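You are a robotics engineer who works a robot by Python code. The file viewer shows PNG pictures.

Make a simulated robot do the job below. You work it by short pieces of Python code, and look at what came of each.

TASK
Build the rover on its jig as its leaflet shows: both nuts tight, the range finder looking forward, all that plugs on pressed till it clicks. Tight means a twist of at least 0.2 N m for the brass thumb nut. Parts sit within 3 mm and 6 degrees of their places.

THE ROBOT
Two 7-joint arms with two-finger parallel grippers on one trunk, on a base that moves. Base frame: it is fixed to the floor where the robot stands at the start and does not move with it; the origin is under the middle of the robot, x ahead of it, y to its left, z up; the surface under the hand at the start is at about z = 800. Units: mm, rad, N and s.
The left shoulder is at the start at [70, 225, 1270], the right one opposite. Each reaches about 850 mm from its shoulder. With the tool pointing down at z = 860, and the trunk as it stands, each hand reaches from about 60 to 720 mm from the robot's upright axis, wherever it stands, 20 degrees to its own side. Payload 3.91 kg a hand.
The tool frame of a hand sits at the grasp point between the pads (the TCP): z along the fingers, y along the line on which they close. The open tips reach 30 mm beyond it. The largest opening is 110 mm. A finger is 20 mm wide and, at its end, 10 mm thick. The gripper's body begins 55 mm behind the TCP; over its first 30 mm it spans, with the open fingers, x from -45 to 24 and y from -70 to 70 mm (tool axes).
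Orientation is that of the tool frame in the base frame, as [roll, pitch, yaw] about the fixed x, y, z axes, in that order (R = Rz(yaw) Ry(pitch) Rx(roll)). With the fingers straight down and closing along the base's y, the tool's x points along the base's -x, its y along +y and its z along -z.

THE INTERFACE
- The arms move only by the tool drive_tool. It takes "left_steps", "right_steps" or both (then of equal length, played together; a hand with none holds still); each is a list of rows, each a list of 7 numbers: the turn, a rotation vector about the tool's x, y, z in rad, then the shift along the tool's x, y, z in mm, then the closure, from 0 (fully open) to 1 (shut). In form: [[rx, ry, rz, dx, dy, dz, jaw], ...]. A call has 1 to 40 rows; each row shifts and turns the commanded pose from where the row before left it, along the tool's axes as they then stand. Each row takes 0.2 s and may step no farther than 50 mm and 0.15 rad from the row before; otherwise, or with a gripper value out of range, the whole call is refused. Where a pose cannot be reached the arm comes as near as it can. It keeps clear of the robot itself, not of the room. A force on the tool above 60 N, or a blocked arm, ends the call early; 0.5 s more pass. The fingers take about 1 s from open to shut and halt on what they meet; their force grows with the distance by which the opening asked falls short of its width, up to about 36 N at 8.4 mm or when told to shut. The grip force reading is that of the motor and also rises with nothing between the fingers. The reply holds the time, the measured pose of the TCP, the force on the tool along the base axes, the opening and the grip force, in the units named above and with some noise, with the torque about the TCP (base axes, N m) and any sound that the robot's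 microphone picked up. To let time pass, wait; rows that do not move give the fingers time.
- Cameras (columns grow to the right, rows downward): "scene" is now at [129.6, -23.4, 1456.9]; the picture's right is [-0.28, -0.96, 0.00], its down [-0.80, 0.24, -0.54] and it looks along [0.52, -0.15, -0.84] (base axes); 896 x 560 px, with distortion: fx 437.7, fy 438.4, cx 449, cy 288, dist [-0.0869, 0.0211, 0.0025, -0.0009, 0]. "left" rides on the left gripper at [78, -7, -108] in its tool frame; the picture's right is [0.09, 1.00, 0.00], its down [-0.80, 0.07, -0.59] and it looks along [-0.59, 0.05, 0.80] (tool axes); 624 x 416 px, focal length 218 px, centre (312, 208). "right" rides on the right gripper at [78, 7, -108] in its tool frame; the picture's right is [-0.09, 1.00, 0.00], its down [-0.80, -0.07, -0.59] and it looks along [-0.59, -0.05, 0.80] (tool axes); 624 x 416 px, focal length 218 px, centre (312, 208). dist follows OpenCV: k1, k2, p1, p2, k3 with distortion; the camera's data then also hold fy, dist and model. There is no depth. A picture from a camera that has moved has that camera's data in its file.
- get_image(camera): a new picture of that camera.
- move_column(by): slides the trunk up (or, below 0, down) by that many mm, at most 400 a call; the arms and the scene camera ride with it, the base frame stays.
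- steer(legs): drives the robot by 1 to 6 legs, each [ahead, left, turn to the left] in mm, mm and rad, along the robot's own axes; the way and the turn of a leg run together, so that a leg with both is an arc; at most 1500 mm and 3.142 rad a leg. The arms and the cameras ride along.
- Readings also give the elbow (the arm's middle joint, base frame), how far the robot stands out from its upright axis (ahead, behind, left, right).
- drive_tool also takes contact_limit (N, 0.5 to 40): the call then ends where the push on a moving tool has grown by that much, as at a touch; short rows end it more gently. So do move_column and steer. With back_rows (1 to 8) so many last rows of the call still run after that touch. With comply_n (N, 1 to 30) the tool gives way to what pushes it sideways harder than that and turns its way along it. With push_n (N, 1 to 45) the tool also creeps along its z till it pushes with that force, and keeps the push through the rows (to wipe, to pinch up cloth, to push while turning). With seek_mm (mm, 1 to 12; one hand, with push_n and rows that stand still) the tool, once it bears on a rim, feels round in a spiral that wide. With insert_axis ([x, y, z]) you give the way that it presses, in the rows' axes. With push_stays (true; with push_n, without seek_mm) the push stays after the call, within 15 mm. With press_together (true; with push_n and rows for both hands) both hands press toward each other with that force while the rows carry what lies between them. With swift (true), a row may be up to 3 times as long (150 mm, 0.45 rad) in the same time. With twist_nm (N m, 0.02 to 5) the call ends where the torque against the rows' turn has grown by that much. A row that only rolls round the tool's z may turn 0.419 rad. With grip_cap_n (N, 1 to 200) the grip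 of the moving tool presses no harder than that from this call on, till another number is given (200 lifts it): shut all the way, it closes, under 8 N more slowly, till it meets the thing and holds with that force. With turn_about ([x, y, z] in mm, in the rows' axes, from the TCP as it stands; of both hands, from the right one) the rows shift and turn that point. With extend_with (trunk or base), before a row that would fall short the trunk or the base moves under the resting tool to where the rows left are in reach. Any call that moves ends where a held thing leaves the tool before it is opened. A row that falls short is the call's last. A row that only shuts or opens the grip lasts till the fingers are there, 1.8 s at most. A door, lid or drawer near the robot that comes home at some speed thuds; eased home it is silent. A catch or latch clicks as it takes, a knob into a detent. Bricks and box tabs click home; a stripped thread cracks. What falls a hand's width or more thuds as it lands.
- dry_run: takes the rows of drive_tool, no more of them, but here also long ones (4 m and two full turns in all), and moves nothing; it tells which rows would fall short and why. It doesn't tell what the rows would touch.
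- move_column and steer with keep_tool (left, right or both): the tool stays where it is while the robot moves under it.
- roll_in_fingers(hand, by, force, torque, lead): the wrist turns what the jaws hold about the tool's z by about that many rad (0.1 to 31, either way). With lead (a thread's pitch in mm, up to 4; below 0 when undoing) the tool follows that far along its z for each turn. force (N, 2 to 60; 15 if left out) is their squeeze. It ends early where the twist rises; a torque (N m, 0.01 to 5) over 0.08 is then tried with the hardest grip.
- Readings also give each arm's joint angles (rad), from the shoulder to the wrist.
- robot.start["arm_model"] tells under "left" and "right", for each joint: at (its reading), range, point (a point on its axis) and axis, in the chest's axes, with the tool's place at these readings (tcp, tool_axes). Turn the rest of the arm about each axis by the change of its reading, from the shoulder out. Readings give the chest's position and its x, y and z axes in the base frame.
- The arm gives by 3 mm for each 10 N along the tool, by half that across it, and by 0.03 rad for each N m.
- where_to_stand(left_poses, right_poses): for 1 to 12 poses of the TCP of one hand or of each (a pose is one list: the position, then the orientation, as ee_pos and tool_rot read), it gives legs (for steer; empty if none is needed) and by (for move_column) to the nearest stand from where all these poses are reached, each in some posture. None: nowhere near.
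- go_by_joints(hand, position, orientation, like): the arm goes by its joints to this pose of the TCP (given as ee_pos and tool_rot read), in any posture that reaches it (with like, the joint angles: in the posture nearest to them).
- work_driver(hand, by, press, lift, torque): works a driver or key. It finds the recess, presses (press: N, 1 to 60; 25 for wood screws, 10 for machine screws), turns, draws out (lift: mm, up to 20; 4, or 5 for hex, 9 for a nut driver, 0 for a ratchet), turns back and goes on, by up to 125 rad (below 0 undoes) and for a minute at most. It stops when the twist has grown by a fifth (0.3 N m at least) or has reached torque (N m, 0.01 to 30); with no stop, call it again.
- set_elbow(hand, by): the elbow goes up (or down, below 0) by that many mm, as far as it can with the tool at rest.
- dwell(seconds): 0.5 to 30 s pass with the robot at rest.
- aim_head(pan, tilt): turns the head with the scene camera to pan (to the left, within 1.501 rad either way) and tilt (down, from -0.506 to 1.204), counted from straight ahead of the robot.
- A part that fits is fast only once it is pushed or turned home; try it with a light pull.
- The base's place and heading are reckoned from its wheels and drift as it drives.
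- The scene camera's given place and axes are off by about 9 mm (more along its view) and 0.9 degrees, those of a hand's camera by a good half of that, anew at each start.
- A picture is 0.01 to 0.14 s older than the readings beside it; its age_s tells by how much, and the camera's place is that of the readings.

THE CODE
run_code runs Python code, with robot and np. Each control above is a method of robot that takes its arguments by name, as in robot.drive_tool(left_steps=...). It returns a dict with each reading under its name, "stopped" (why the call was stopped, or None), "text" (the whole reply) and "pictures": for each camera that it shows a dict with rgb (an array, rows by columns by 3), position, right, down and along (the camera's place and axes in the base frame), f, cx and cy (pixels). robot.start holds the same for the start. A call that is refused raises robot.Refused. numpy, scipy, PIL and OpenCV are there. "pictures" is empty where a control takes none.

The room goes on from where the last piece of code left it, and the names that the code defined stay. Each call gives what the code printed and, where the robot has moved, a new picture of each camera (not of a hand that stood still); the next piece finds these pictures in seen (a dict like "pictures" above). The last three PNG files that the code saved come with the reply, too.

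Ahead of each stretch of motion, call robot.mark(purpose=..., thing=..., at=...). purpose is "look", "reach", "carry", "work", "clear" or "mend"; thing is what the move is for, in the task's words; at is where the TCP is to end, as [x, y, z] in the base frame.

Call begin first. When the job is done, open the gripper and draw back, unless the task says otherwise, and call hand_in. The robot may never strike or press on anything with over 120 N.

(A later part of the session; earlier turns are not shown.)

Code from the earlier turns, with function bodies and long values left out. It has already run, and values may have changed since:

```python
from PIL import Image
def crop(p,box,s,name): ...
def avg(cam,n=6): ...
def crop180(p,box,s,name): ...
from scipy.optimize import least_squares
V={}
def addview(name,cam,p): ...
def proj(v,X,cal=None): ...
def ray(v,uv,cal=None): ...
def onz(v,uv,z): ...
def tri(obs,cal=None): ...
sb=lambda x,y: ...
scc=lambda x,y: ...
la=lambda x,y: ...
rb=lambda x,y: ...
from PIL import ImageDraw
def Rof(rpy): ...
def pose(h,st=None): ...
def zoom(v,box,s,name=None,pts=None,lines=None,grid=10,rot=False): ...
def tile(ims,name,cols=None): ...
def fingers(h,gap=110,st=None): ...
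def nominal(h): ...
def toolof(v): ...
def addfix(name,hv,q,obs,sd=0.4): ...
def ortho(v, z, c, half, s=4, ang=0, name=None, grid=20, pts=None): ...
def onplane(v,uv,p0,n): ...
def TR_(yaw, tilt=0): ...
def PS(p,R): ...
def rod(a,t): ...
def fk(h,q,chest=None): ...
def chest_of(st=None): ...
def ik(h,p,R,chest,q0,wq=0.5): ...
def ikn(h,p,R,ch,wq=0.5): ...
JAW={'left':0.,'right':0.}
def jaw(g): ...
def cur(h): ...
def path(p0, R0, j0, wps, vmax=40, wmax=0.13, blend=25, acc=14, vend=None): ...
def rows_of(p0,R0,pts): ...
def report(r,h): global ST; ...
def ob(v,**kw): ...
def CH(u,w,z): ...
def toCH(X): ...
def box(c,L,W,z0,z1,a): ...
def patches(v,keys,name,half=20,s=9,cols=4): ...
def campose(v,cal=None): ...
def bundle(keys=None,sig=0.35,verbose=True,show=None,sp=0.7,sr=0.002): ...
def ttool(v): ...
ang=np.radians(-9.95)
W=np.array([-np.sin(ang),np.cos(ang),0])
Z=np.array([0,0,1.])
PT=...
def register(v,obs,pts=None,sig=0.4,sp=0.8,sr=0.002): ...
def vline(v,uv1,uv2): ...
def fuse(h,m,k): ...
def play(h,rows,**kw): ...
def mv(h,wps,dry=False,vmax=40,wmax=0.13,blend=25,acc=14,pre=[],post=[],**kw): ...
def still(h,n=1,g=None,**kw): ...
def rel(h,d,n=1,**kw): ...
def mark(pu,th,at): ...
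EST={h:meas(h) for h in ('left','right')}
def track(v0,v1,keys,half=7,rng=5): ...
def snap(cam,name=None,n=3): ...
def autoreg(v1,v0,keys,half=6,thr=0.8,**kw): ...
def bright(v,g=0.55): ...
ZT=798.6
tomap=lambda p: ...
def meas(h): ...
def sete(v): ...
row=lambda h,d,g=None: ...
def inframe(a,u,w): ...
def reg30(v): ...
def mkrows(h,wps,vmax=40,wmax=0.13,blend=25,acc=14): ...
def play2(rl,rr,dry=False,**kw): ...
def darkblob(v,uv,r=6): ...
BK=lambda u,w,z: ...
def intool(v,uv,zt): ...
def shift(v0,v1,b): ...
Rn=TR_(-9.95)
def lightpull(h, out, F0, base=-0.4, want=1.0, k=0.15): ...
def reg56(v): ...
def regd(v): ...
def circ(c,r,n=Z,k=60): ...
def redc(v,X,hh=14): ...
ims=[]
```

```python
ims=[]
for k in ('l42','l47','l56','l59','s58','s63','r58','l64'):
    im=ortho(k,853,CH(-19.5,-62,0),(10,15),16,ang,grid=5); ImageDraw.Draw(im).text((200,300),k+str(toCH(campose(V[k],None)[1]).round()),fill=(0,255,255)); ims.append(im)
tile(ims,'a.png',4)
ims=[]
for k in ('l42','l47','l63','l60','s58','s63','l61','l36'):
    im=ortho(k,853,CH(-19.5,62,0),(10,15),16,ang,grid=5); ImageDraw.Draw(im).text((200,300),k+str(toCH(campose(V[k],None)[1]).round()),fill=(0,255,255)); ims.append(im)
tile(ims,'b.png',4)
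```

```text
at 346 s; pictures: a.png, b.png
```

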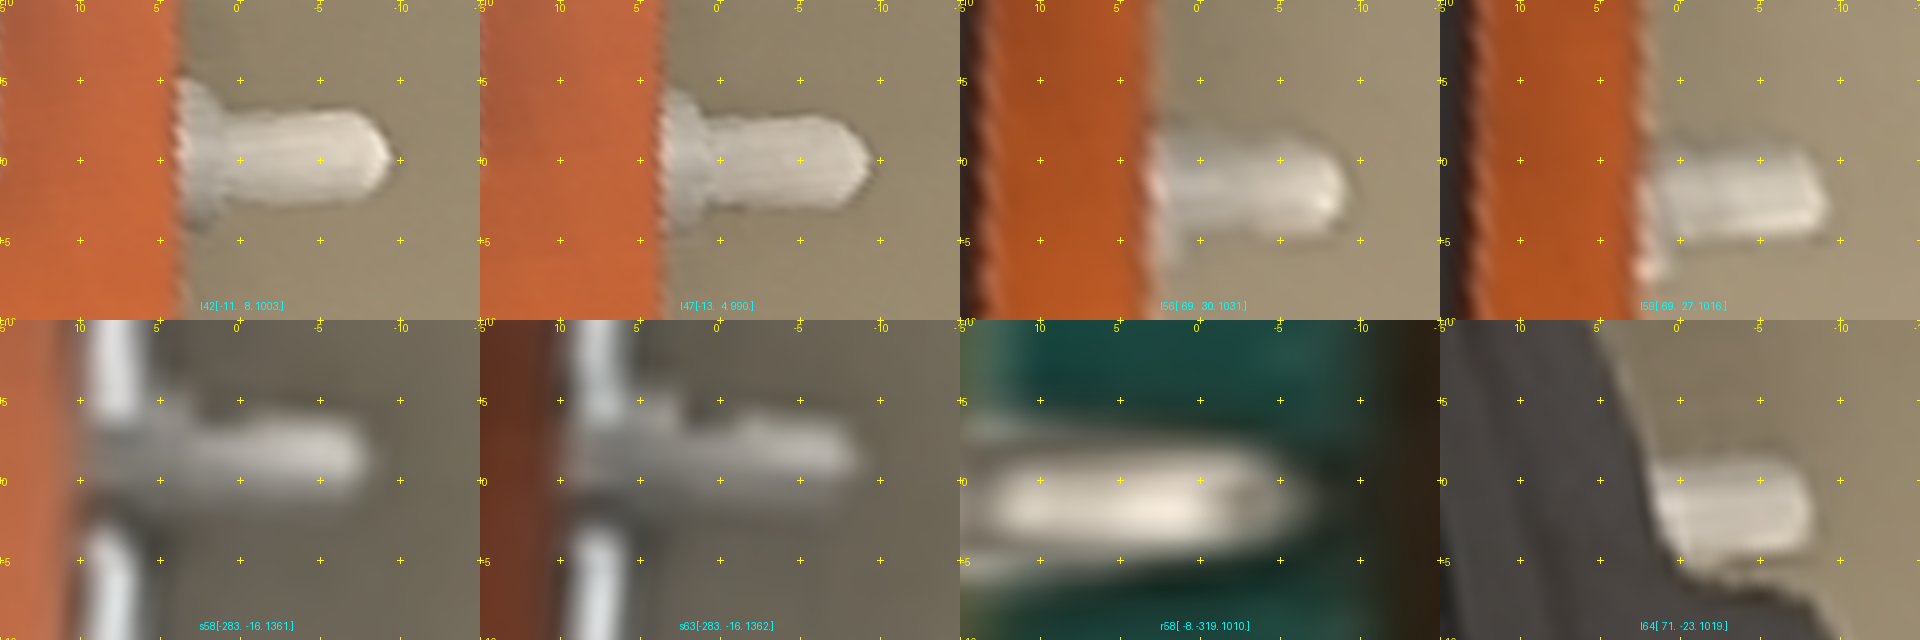

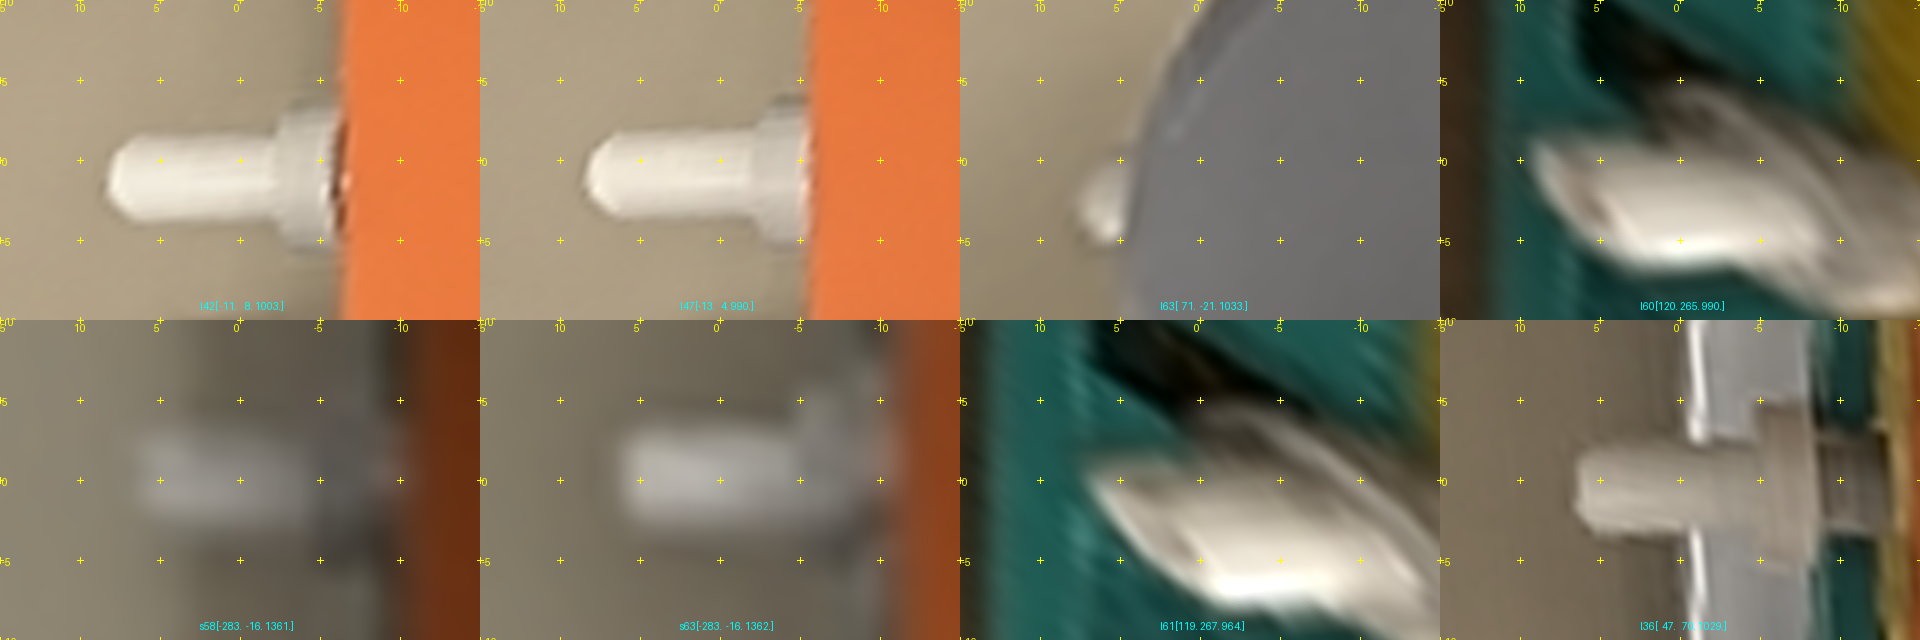

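```python
obs={}
for k in V:
    if k[0] in 'ls' and k[1:].isdigit():
        c=redc(k,np.array([843,51,818.4]),8)
        if c is not None: obs[k]=c[0]; print(k,onz(k,c[0],818.4),round(c[1]))
body=np.array([[x,y,z] for x in(-45,24) for y in(-70,70) for z in(-55,-85)]+[[x,y,z] for x in(-45,40) for y in(-75,75) for z in(-85,-130)]+[[x,y,z] for x in(-10,10) for y in(-55,55) for z in(32,-20)])
cam=np.array([[100,y,z] for y in(-30,30) for z in(-90,-135)])
wh2=np.array([843,51,818.4]); TL=25
def grasp_pose(c,yaw,tilt=TL,clear=2.0):
    R=TR_(yaw,tilt); tipz=ZT+clear+10*np.sin(np.radians(tilt))
    s=(ZT+12.5-tipz)/np.cos(np.radians(tilt))   # axis crossing this far behind the tip
    g=np.array([c[0],c[1],ZT+12.5]); return g-R[:,2]*(32.3-s),R
for yaw in (80,100,110,120,130,140,150):
    p,R=grasp_pose(wh2,yaw); B=p+body@R.T; Cc=p+cam@R.T
    print(yaw,p,'gap to leaflet',((B-PT['leafBL'])@W).min().round(),'cam z',Cc[:,2].min().round(),ikn('left',p,R,chest_of()))
```

```text
s0 [845.95  50.97 818.4 ] 20
s1 [846.05  50.9  818.4 ] 20
s4 [845.26  50.4  818.4 ] 20
s7 [845.87  50.85 818.4 ] 21
s8 [845.29  50.48 818.4 ] 21
s14 [845.71  50.91 818.4 ] 21
l15 [845.72  50.78 818.4 ] 35
s15 [845.77  52.38 818.4 ] 35
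s18 [845.43  50.48 818.4 ] 29
l18 [847.11  52.   818.4 ] 25
s19 [845.37  50.61 818.4 ] 29
s20 [845.4   50.65 818.4 ] 29
s21 [845.37  50.6  818.4 ] 29
s22 [845.2   50.56 818.4 ] 29
s24 [845.71  50.08 818.4 ] 28
s26 [844.55  50.4  818.4 ] 30
l26 [846.7   50.25 818.4 ] 24
s27 [845.69  50.19 818.4 ] 30
s28 [846.03  50.14 818.4 ] 28
l28 [846.45  51.7  818.4 ] 24
s30 [844.23  50.29 818.4 ] 30
s31 [844.16  50.32 818.4 ] 29
s33 [845.67  50.22 818.4 ] 29
l33 [846.72  50.42 818.4 ] 25
s34 [845.77  50.16 818.4 ] 30
s36 [845.94  50.16 818.4 ] 29
s38 [845.84  50.06 818.4 ] 29
l39 [844.27  49.99 818.4 ] 162
s39 [845.84  50.25 818.4 ] 28
l41 [843.9   49.88 818.4 ] 174
s41 [845.93  50.15 818.4 ] 29
s49 [845.06  50.35 818.4 ] 29
s51 [845.81  50.18 818.4 ] 29
s52 [845.67  50.15 818.4 ] 29
s53 [845.69  50.27 818.4 ] 29
s56 [845.71  50.23 818.4 ] 29
s57 [845.13  50.21 818.4 ] 29
s58 [845.74  50.16 818.4 ] 29
s63 [845.71  50.21 818.4 ] 29
80 [844.86  61.56 834.1 ] gap to leaflet 48.0 cam z 873.0 (array([ 1.43,  0.02, -2.57,  0.21, -0.41,  1.25,  0.93]), np.float64(24.68443682506377))
100 [841.14  61.56 834.1 ] gap to leaflet 30.0 cam z 873.0 (array([ 1.46,  0.05, -2.5 ,  0.3 , -0.43,  1.09,  1.22]), np.float64(0.008580466670555105))
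110 [839.33  61.08 834.1 ] gap to leaflet 19.0 cam z 873.0 (array([ 1.49,  0.1 , -2.22,  0.38, -0.75,  0.84,  1.06]), np.float64(0.0033495724858875154))
120 [837.64  60.29 834.1 ] gap to leaflet 10.0 cam z 873.0 (array([ 1.45,  0.16, -1.83,  0.42, -0.99,  0.49,  0.93]), np.float64(0.0018961609154755392))
130 [836.11  59.22 834.1 ] gap to leaflet 2.0 cam z 873.0 (array([ 1.35,  0.25, -1.4 ,  0.53, -1.09,  0.06,  0.91]), np.float64(0.002145168948436427))
140 [834.78  57.89 834.1 ] gap to leaflet -4.0 cam z 873.0 (array([ 1.3 ,  0.31, -1.31,  0.69, -1.07, -0.12,  1.11]), np.float64(0.005017363468826734))
150 [833.71  56.36 834.1 ] gap to leaflet -9.0 cam z 873.0 (array([ 1.29,  0.34, -1.32,  0.79, -1.04, -0.21,  1.33]), np.float64(0.0008973138939899515))
at 346 s; pictures: none, as the robot has not moved
```

```python
wh2=np.array([845.2,50.3,818.4]); PT['wh2']=wh2
for TL in (30,):
  for yaw in (110,115,120,125,130):
    p,R=grasp_pose(wh2,yaw,TL); B=p+body@R.T; Cc=p+cam@R.T
    print(TL,yaw,p,'gap to leaflet',((B-PT['leafBL'])@W).min().round(),'cam',Cc[Cc[:,2].argmin()].round(),ikn('left',p,R,chest_of()))
print(robot.start['arm_model']['left'].keys() if hasattr(robot.start['arm_model']['left'],'keys') else 0)
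print(robot.start['arm_model']['left'])
for w in (140,85):
    print(ikn('left',CH(-20,w,868),TR_(80,60),chest_of()))
    print(ikn('right',CH(-20,-w,868),TR_(260,60),chest_of()))
for yaw in (200,215,230,245,260):
    p,R=grasp_pose(PT['wh1'],yaw,30); Cc=p+cam@R.T; print(yaw,[toCH(c).round() for c in Cc],ikn('right',p,R,chest_of()))
Image.fromarray(V['l41']['rgb']).resize((1248,832),Image.BICUBIC).save('a.png')
Image.fromarray(V['l33']['rgb']).resize((1248,832),Image.BICUBIC).save('b.png')
```

```text
30 110 [840.76  62.49 833.57] gap to leaflet 22.0 cam [768. 176. 862.] (array([ 1.46,  0.16, -2.1 ,  0.4 , -0.75,  0.81,  0.98]), np.float64(0.0020823170242654215))
30 115 [839.72  62.06 833.57] gap to leaflet 18.0 cam [757. 169. 862.] (array([ 1.45,  0.2 , -1.89,  0.45, -0.88,  0.62,  0.91]), np.float64(0.0010615730160657107))
30 120 [838.71  61.54 833.57] gap to leaflet 15.0 cam [747. 161. 862.] (array([ 1.4 ,  0.25, -1.67,  0.51, -0.97,  0.4 ,  0.87]), np.float64(0.005603694691046705))
30 125 [837.76  60.93 833.57] gap to leaflet 11.0 cam [738. 152. 862.] (array([ 1.34,  0.3 , -1.45,  0.58, -1.02,  0.19,  0.86]), np.float64(0.006815651331483522))
30 130 [836.86  60.24 833.57] gap to leaflet 7.0 cam [729. 142. 862.] (array([ 1.29,  0.34, -1.32,  0.67, -1.03,  0.03,  0.91]), np.float64(0.006020034562466787))
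dict_keys(['at', 'range', 'point', 'axis', 'slides', 'tcp', 'tool_axes'])
{'at': [2.09282, 0.48101, -1.89997, 1.65143, -1.46136, 0.4482, 2.68973], 'range': [[-1.15192, 2.96706], [-0.40143, 2.56563], [-2.56563, 2.56563], [0.03491, 2.51327], [-1.46608, 1.46608], [-2.00713, 2.00713], [-3.00197, 3.00197]], 'point': [[65.2, 156.3, 0.3], [65.2, 226.3, 0.2], [134.2, 267.9, 40.2], [306.0, 348.4, 132.4], [458.3, 107.3, 114.2], [487.9, 121.5, 46.8], [488.3, 121.5, -8.2]], 'axis': [[0.0, -1.0, 0.001], [-0.5019, 0.0009, 0.8649], [-0.7668, -0.4631, -0.4445], [0.3455, 0.2857, -0.8938], [-0.8078, -0.3941, -0.4383], [-0.4369, 0.8995, -0.0035], [-0.0064, 0.0008, 1.0]], 'slides': [False, False, False, False, False, False, False], 'tcp': [489.1, 121.3, -143.2], 'tool_axes': [[-1.0, -0.0002, -0.0064], [-0.0002, 1.0, -0.0008], [0.0064, -0.0008, -1.0]]}
(array([ 0.84,  1.  , -1.13,  1.79, -0.95,  0.53,  0.53]), np.float64(0.006198254915040044))
(array([ 0.06,  1.52, -0.63,  2.12, -0.44,  0.5 ,  0.73]), np.float64(0.00015081027654568975))
(array([ 0.68,  0.84, -0.94,  1.81, -1.05,  0.35,  0.55]), np.float64(0.0026429839852755944))
(array([-0.03,  1.19, -0.38,  2.12, -0.76,  0.28,  0.67]), np.float64(0.00015365929798503945))
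200 [array([-161.,   94.,  862.]), array([-181.,   83.,  900.]), array([-191.,  146.,  862.]), array([-211.,  135.,  900.])] (array([ 1.83, -0.33, -2.1 ,  1.73, -1.  , -0.37, -3.  ]), np.float64(0.002671457884947931))
215 [array([-132.,   69.,  862.]), array([-148.,   53.,  900.]), array([-174.,  112.,  862.]), array([-190.,   96.,  900.])] (array([ 0.31,  0.01, -0.93,  1.81, -0.83, -1.47,  1.21]), np.float64(0.008654924190745799))
230 [array([-97.,  52., 862.]), array([-109.,   33.,  900.]), array([-149.,   82.,  862.]), array([-161.,   63.,  900.])] (array([ 1.2 ,  0.16, -1.6 ,  1.79, -1.09, -0.7 ,  2.09]), np.float64(0.0076863899349414585))
245 [array([-59.,  45., 862.]), array([-65.,  23., 900.]), array([-117.,   61.,  862.]), array([-123.,   39.,  900.])] (array([ 1.16,  0.23, -1.54,  1.78, -1.03, -0.56,  1.73]), np.float64(0.008839302738659837))
260 [array([-21.,  48., 862.]), array([-21.,  25., 900.]), array([-81.,  48., 862.]), array([-81.,  25., 900.])] (array([ 1.15,  0.25, -1.5 ,  1.73, -1.03, -0.39,  1.42]), np.float64(0.0020264497217900882))
at 346 s; pictures: a.png, b.png
```

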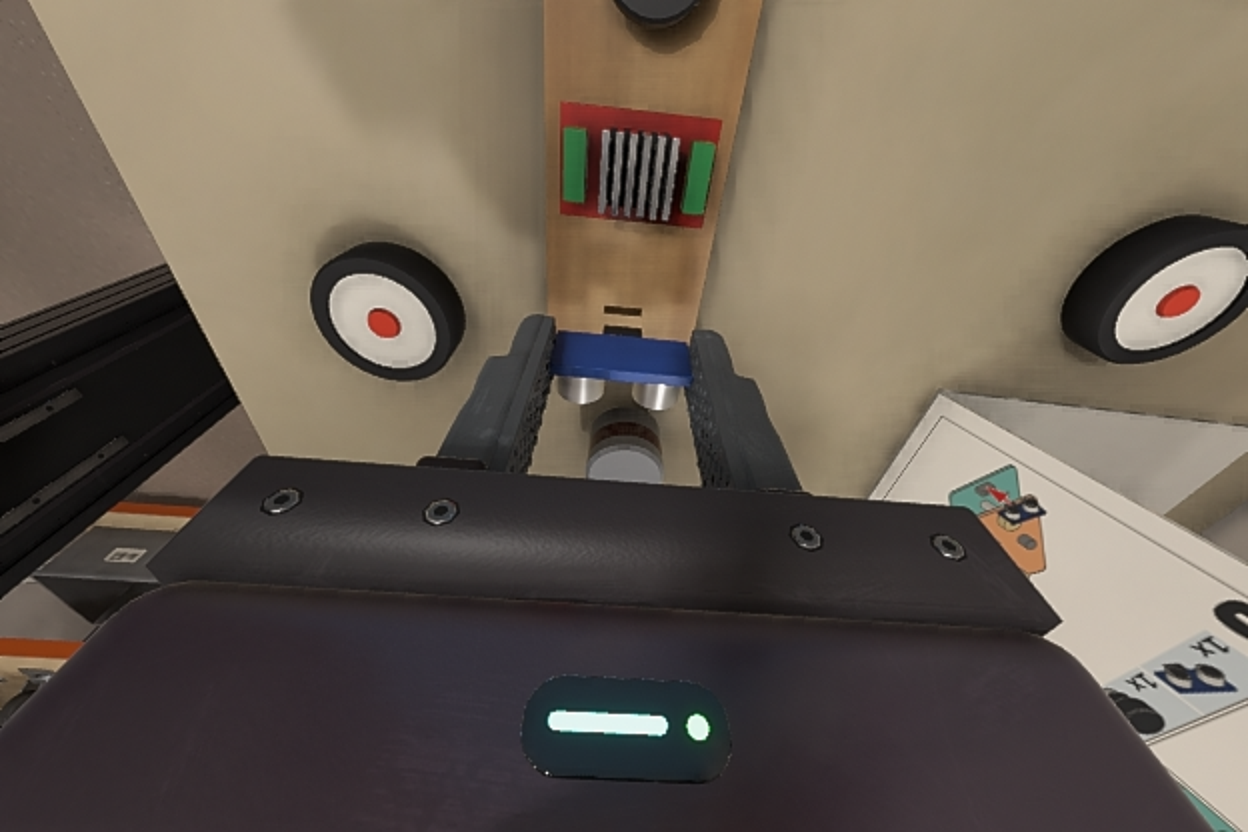

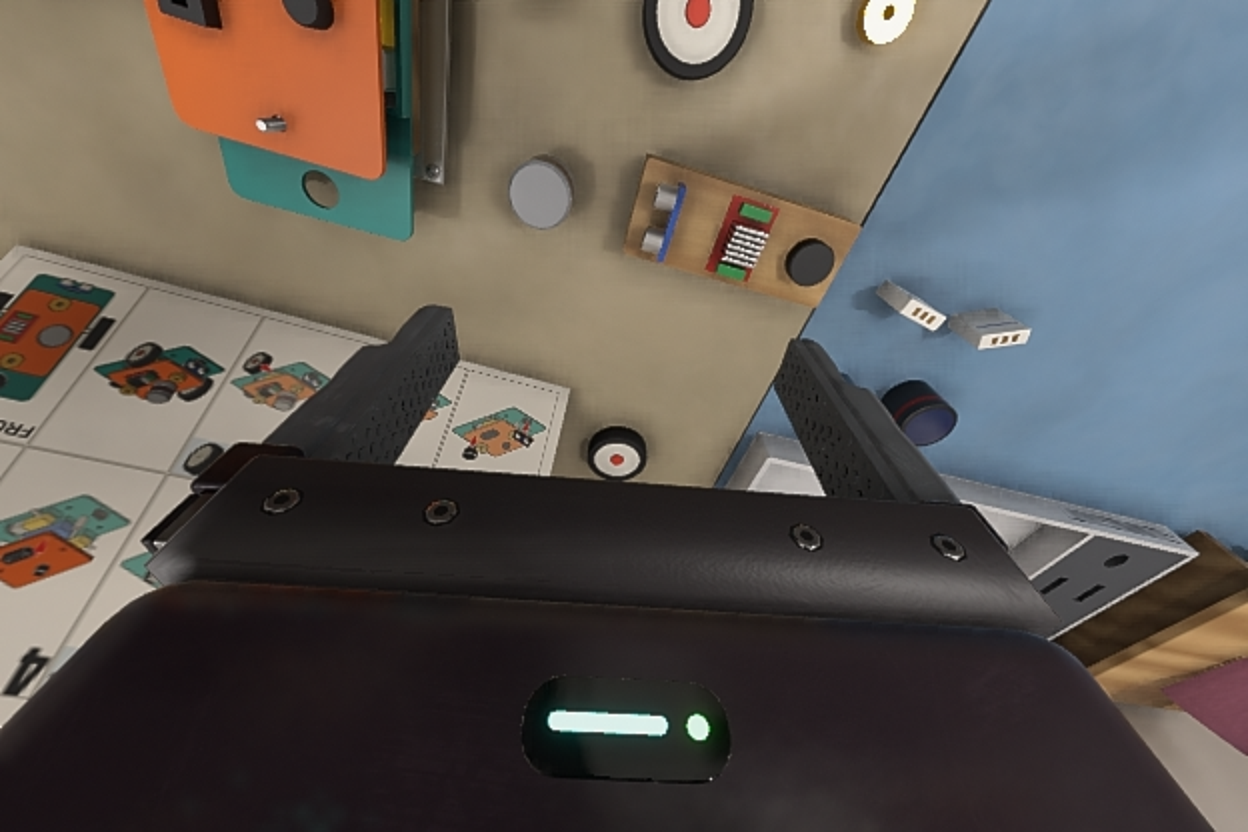

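```python
def hullpts():
    P=[]
    for (x0,x1,y,z0,z1) in ((-45,24,70,-55,-85),(-45,40,75,-85,-130),(-10,10,52,32,-55),(60,100,30,-90,-135),(-55,55,55,-130,-250)):
        g=np.array(np.meshgrid(np.linspace(x0,x1,6),np.linspace(-y,y,11),np.linspace(z0,z1,6))).reshape(3,-1).T; P.append(g)
    return np.vstack(P)
HP=hullpts()
LA=PT['leafBL']; Le1=PT['leafBR']-LA; Le2=np.array([927,-29,1058])-LA
def dleaf(p,R):
    X=p+HP@R.T-LA; a=np.clip(X@Le1/(Le1@Le1),0,1); b=np.clip(X@Le2/(Le2@Le2),0,1)
    return np.linalg.norm(X-a[:,None]*Le1-b[:,None]*Le2,axis=1).min()
print(tri({'s58':(197.5,241),'l33':(384,229)}))
TL=27
for yaw in (110,118,125,135):
    p,R=grasp_pose(wh2,yaw,TL); print(yaw,dleaf(p,R),ikn('left',p,R,chest_of()))
pg,Rg=grasp_pose(wh2,120,TL)
EST['left']=meas('left'); p0=EST['left'][0]
wps=[(p0+40*Z,Rn,30),(pg-Rg[:,2]*60+[-25,5,35],Rg,76),(pg-Rg[:,2]*20+15*Z,Rg,76)]
print([round(dleaf(p,R)) for p,R,j in path(*EST['left'],JAW['left'],wps)])
mv('left',wps+[(pg,Rg,76)],dry=True)
```

```text
[891.36 233.88 744.79]
110 27.275265606764044 (array([ 1.48,  0.12, -2.19,  0.38, -0.73,  0.84,  1.05]), np.float64(0.0029831386521739062))
118 25.683042033651247 (array([ 1.45,  0.17, -1.87,  0.42, -0.94,  0.55,  0.93]), np.float64(0.005381961224725471))
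125 22.859658287990204 (array([ 1.39,  0.24, -1.55,  0.5 , -1.04,  0.24,  0.89]), np.float64(0.0018352542079750796))
135 20.159425579390664 (array([ 1.29,  0.32, -1.3 ,  0.66, -1.06, -0.06,  0.99]), np.float64(0.006188419506679055))
[200, 211, 205, 191, 179, 168, 156, 142, 127, 113, 100, 87, 75, 63, 52, 44, 47, 61, 69, 68, 45, 29, 25]
24 every row is in reach
at 346 s; pictures: scene
```

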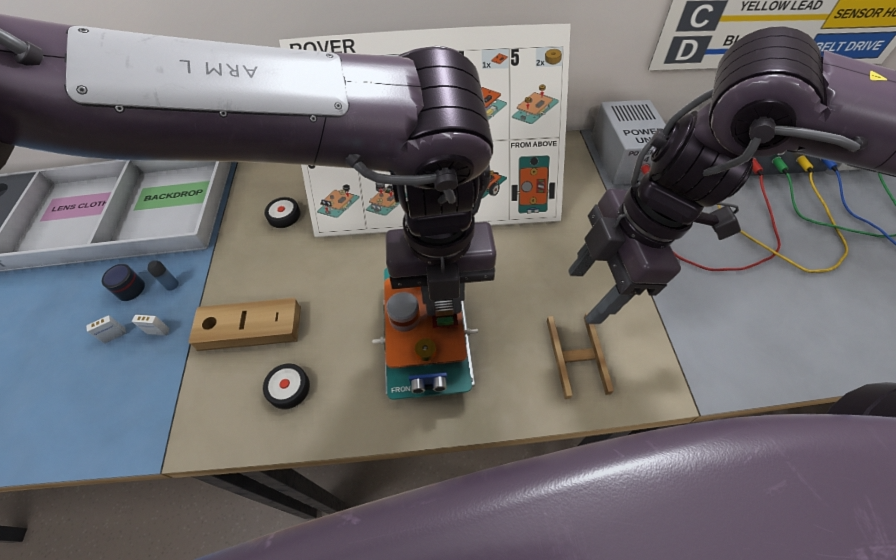

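```python
zoom('s58',(90,190,300,320),8,'a.png')
pg,Rg=grasp_pose(wh2,128,TL); print(pg+cam@Rg.T)
for nm,uv in (('traybot',(206,249)),('blower',(171,284)),('lens',(128,288))):
    X=onz('s58',uv,ZT); print(nm,X,[proj('s58',X+h*Z) for h in (30,45,60)])
```

```text
[[734.39 143.4  868.71]
 [721.81 159.5  908.81]
 [781.67 180.34 868.71]
 [769.09 196.44 908.81]]
traybot [812.16 188.62 798.6 ] [array([197.56, 237.73]), array([193.14, 231.82]), array([188.58, 225.71])]
blower [753.63 244.13 798.6 ] [array([160.88, 273.38]), array([155.56, 267.78]), array([150.07, 261.99])]
lens [767.44 316.92 798.6 ] [array([116.51, 277.6 ]), array([110.48, 272.13]), array([104.24, 266.47])]
at 346 s; pictures: a.png
```

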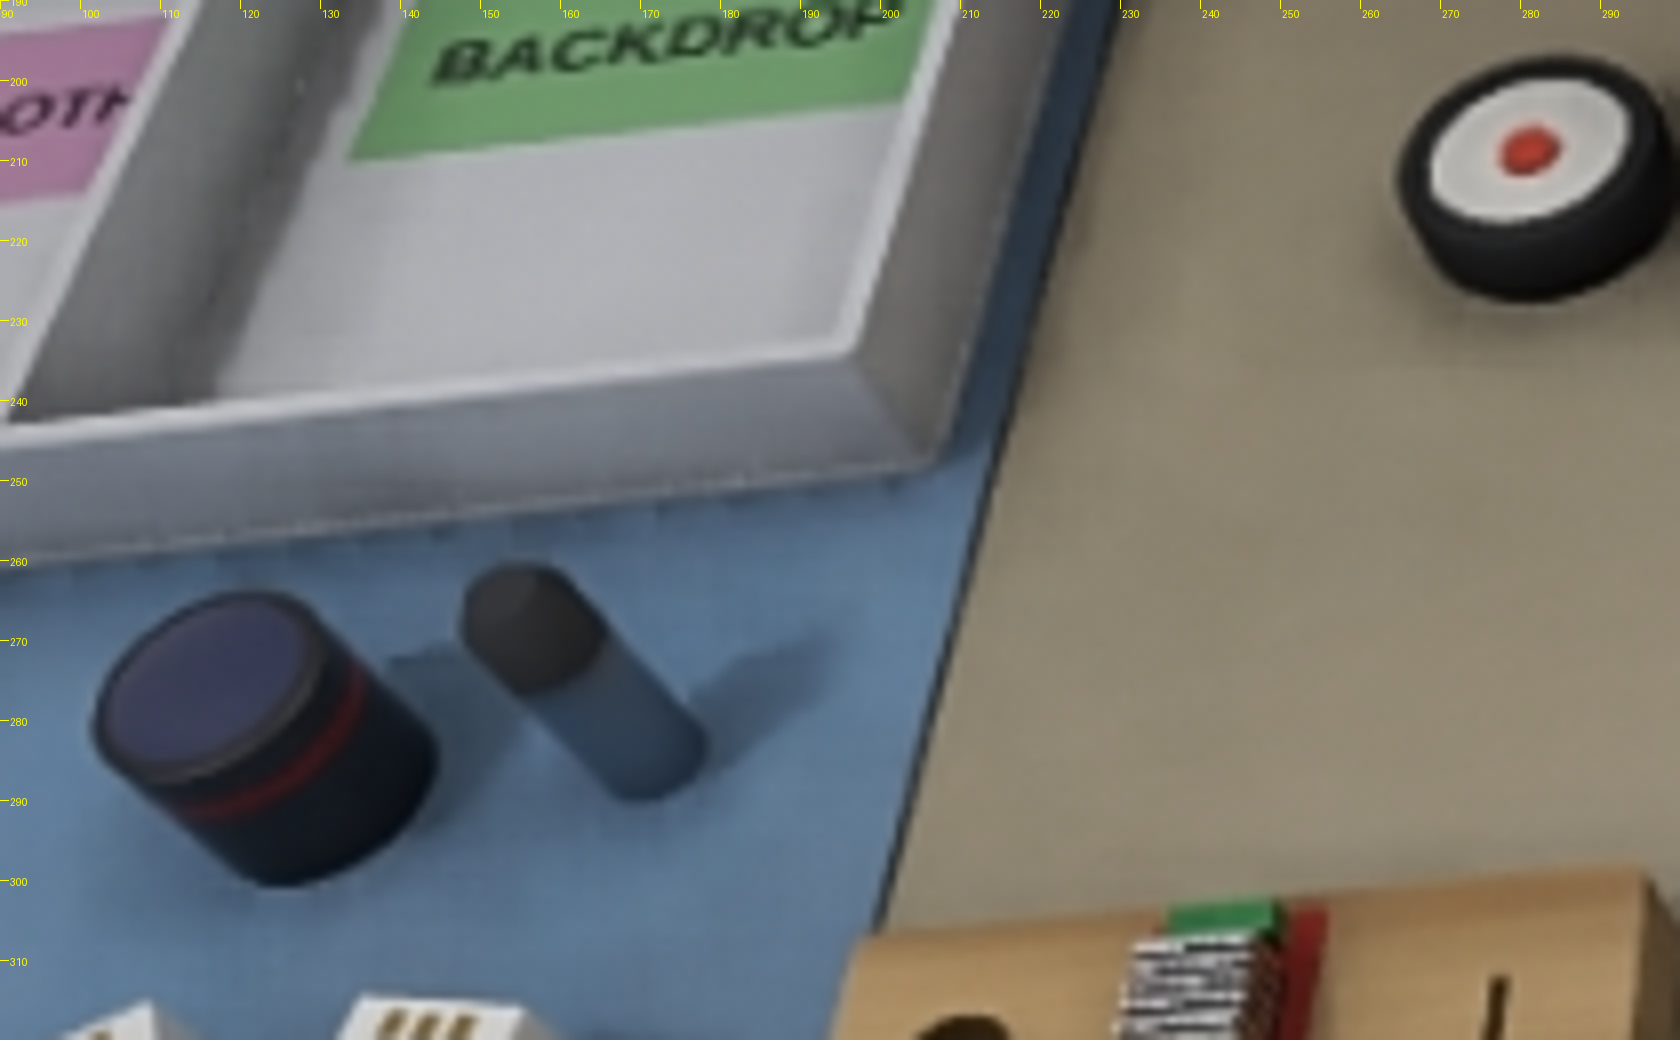

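```python
EST['left']=meas('left'); p0=EST['left'][0]
mark('clear','motor driver',p0+40*Z)
play('left',[row('left',-0.9*Z,28),row('left',[0,0,0],28),row('left',[0,0,0],28)])
p0=EST['left'][0]
mark('reach','wheel',pg)
wps=[(p0+42*Z,Rn,28),(pg-Rg[:,2]*60+[-25,5,35],Rg,76),(pg-Rg[:,2]*14+14*Z,Rg,76)]
print([round(dleaf(p,R)) for p,R,j in path(*EST['left'],JAW['left'],wps)])
if mv('left',wps+[(pg,Rg,76)],dry=True,blend=12):
    mv('left',wps,blend=12)
    snap('left','l65'); c=redc('l65',wh2,16); print(c,onz('l65',c[0],818.4),ttool('l65')[0],pg)
    X=onz('l65',c[0],818.4); uv=c[0]
    zoom(bright('l65'),(uv[0]-90,uv[1]-60,uv[0]+90,uv[1]+60),7,'a.png',lines=[circ(X,28.2),circ(X-19.8*Z,28.2)])
```

```text
t 347.6 stop None | tcp [ 531.2 -159.5  917.1] rpy [179.9   0.2 -10.1] read [531.6, -158.8, 916.7] F [-0.7, 0.4, -0.2] T [0.01, 0.0, 0.01] gap 28.0 0.2 q [1.943, -0.035, -1.93, 1.662, -1.164, 0.335, -0.056] ["left joints allow a turn about the tool's z of: [2.967, -3.142]"]
[200, 210, 208, 195, 184, 175, 164, 150, 137, 124, 112, 100, 88, 77, 67, 57, 49, 48, 58, 66, 69, 59, 32, 20, 19]
25 every row is in reach
t 353.1 stop None | tcp [832.2  69.5 861.9] rpy [180.   27.  127.9] read [832.2, 70.2, 861.4] F [0.2, -0.5, -1.1] T [0.0, -0.02, -0.01] gap 75.9 0.1 q [1.503, 0.403, -1.747, 0.836, -0.939, 0.284, 1.185] ["left joints allow a turn about the tool's z of: [4.712, -6.283]"]
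(array([311.26, 162.94]), np.float64(159.9792817679558)) [846.81  48.86 818.4 ] [833.99  65.34 861.01] [838.04  59.46 833.92]
at 353 s; pictures: scene, left, a.png
```

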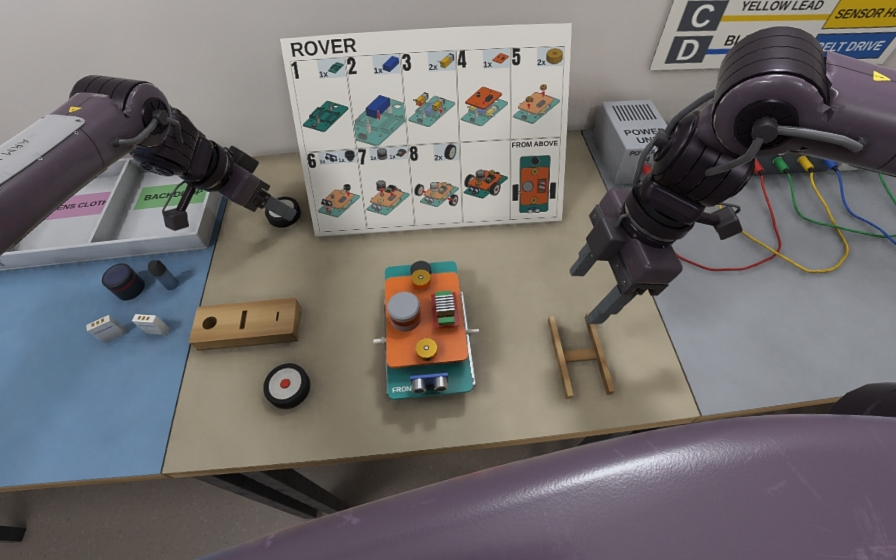

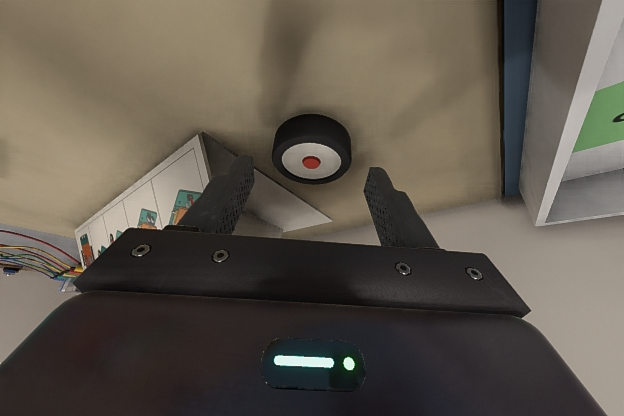

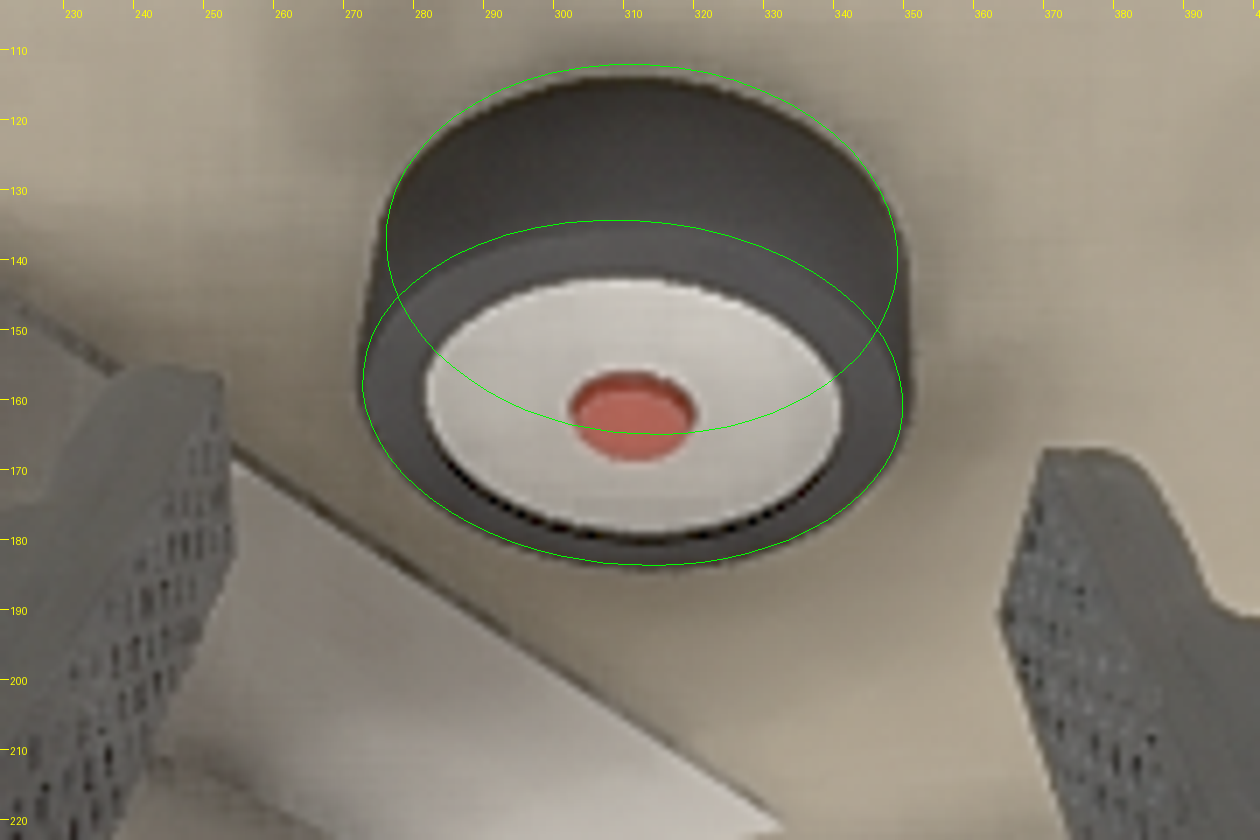

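```python
from scipy.ndimage import map_coordinates
def disc_edges(v,c,n,r=21.5,span=3.5,k=72):
    g=V[v]['rgb'].astype(float).mean(2); n=np.array(n,float); out=[]
    C=circ(np.zeros(3),1,n,k)[:-1]
    rr=np.linspace(r-span,r+span,41)
    for d in C:
        uv=proj(v,c+rr[:,None]*d); s=map_coordinates(g,[uv[:,1]-.5,uv[:,0]-.5],order=1)
        hi=np.median(s[:6]); lo=np.median(s[-8:])
        if hi-lo<25: continue
        th=(hi+lo)/2; i=np.argmax(s<th)
        if i==0: continue
        f=(s[i-1]-th)/(s[i-1]-s[i]); out.append(uv[i-1]+f*(uv[i]-uv[i-1]))
    return np.array(out)
def fit_disc(v,z,c0):
    E=disc_edges(v,np.array([c0[0],c0[1],z]),Z); X=np.array([onz(v,e,z) for e in E])[:,:2]
    cp=campose(V[v],None)[1][:2]; d=(np.array(c0[:2])-cp); d/=np.linalg.norm(d); e=np.array([-d[1],d[0]])
    s=least_squares(lambda q:(np.hypot((X-q[:2])@d/q[2],(X-q[:2])@e/q[3])-1)*21,[c0[0],c0[1],21.5,21.5],loss='soft_l1',f_scale=0.2)
    return s.x,len(E),np.std(s.fun)
for k in ('l64','l63','l56','l40','l41','l39','l42','s58'): print(k,fit_disc(k,818,PT['wh1']))
print(fit_disc('l65',818,[846.8,48.9]))
```

```text
l64 (array([518.75,  65.43,  20.91,  21.74]), 72, np.float64(0.1482000548280336))
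l63 (array([519.19,  65.18,  20.94,  21.8 ]), 72, np.float64(0.13779883895850714))
l56 (array([518.85,  64.94,  21.23,  21.84]), 72, np.float64(0.13658804511031222))
l40 (array([519.25,  64.71,  21.26,  21.8 ]), 72, np.float64(0.08636950791073261))
l41 (array([519.07,  64.25,  21.3 ,  21.85]), 72, np.float64(0.11237729823552817))
l39 (array([519.32,  65.31,  21.31,  21.88]), 72, np.float64(0.10440662690563454))
l42 (array([519.73,  66.97,  21.17,  21.88]), 72, np.float64(0.12331744696271878))
s58 (array([520.04,  65.42,  21.61,  21.96]), 72, np.float64(0.11573021701897518))
(array([847.2 ,  48.54,  20.88,  21.75]), 72, np.float64(0.14676073940041642))
at 353 s; pictures: none, as the robot has not moved
```

```python
wh2=np.array([846.8,48.9,818.4]); pg,Rg=grasp_pose(wh2,128,TL,2.0)
mark('reach','wheel',pg)
r=mv('left',[(pg,Rg,68)],vmax=12,contact_limit=6)
snap('left','l66'); c=redc('l66',wh2,16); X=onz('l66',c[0],818.4); p,R=ttool('l66'); print(X,p,pg,R.T@(X-7.3*Z-p),fit_disc('l66',818,X))
uv=c[0]; zoom(bright('l66'),(uv[0]-90,uv[1]-70,uv[0]+90,uv[1]+50),7,'a.png',lines=[circ(X-10*Z,29),[X,X-19.8*Z]])
```

```text
t 355.2 stop None | tcp [838.2  62.6 836.2] rpy [179.7  27.2 127.9] read [837.4, 63.5, 834.8] F [0.8, -1.2, 0.3] T [0.02, 0.01, 0.03] gap 67.9 0.1 q [1.456, 0.349, -1.759, 0.749, -0.897, 0.295, 1.162] ["left joints allow a turn about the tool's z of: [4.887, -6.109]"]
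[846.26  49.29 818.4 ] [839.52  58.79 834.64] [839.64  58.06 833.92] [ 0.37 -0.61 26.25] (array([846.3 ,  49.44,  20.25,  21.35]), 72, np.float64(0.1511121724102611))
at 355 s; pictures: scene, left, a.png
```

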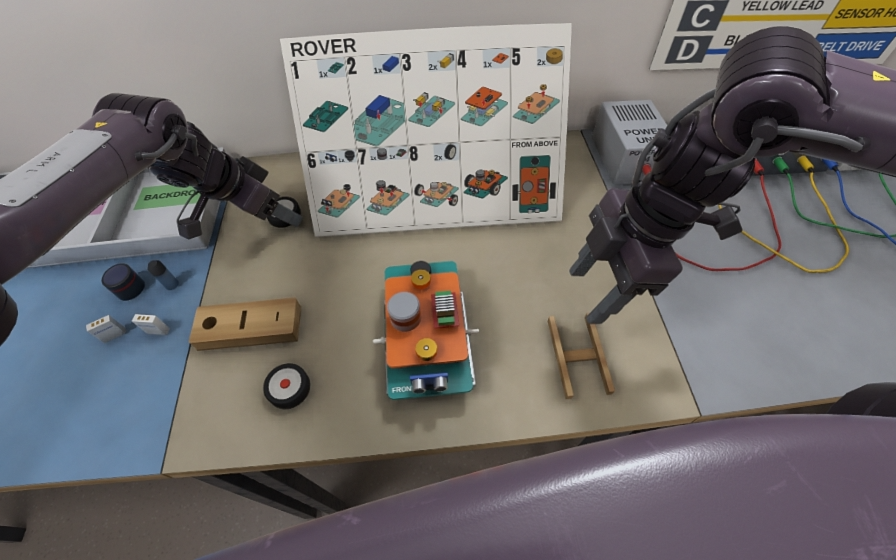

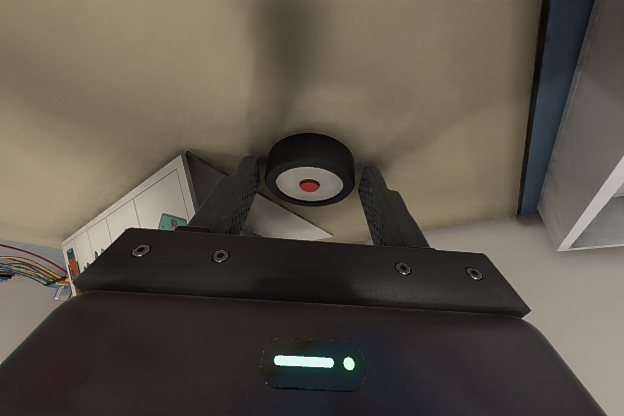

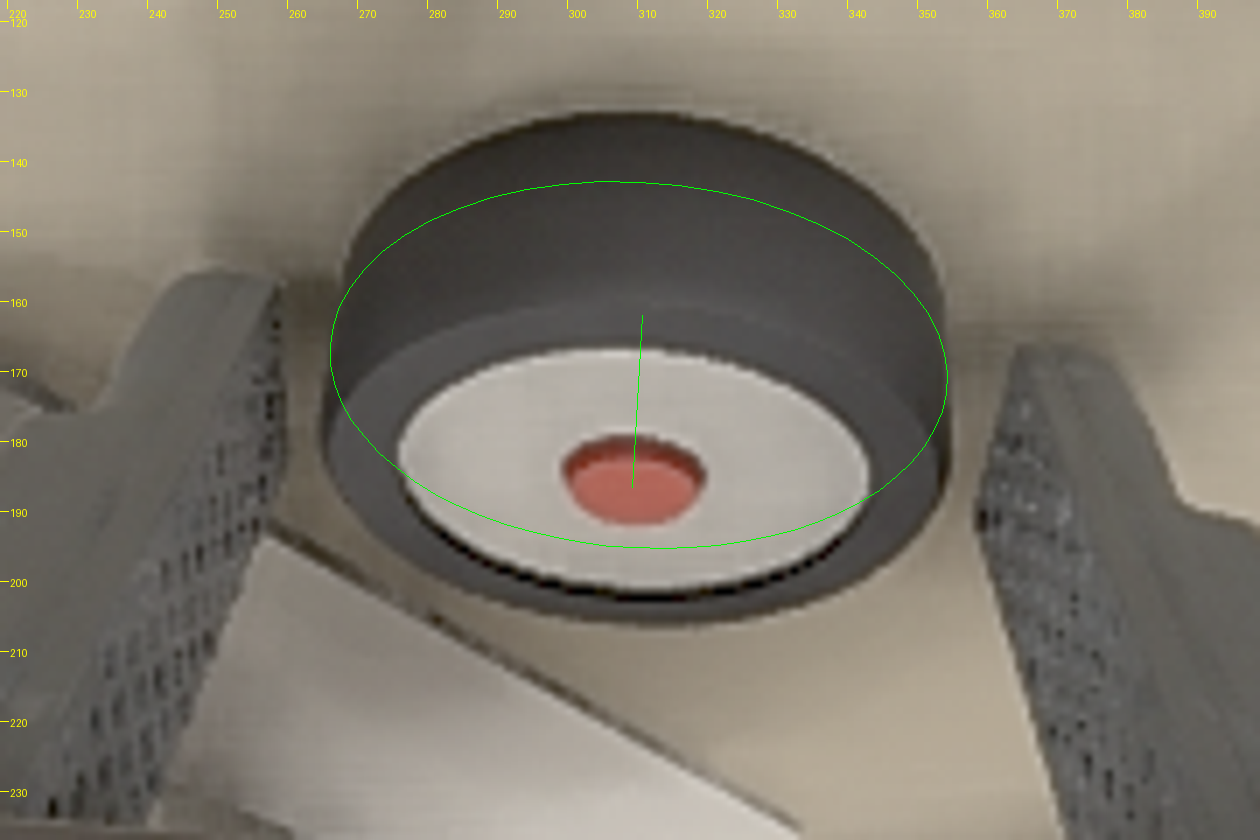

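```python
fw=-np.array([np.cos(np.radians(128)),np.sin(np.radians(128)),0])
r=play('left',[row('left',-2.2*Z+1.2*fw,66),row('left',[0,0,0],62)]+[row('left',[0,0,0],0)]*3)
snap('left','l67'); c=redc('l67',wh2,16); X=onz('l67',c[0],818.4); p,R=ttool('l67'); print(X,p,pg,R.T@(X-7.3*Z-p),fit_disc('l67',818,X))
uv=c[0]; zoom(bright('l67'),(uv[0]-90,uv[1]-70,uv[0]+90,uv[1]+50),7,'a.png',lines=[circ(X-10*Z,29),[X,X-19.8*Z]])
```

```text
t 356.7 stop None | tcp [838.9  61.6 832.4] rpy [179.7  26.9 127.9] read [838.5, 61.5, 833.7] F [-0.2, 0.0, -0.6] T [0.01, 0.0, 0.0] gap 57.2 35.4 q [1.452, 0.333, -1.763, 0.73, -0.897, 0.3, 1.161] ["left joints allow a turn about the tool's z of: [4.887, -6.109]"]
[847.32  49.11 818.4 ] [840.24  58.13 832.83] [839.64  58.06 833.92] [-0.37 -0.05 24.56] (array([847.34,  49.2 ,  20.35,  21.6 ]), 72, np.float64(0.15676001817134816))
at 357 s; pictures: scene, left, a.png
```

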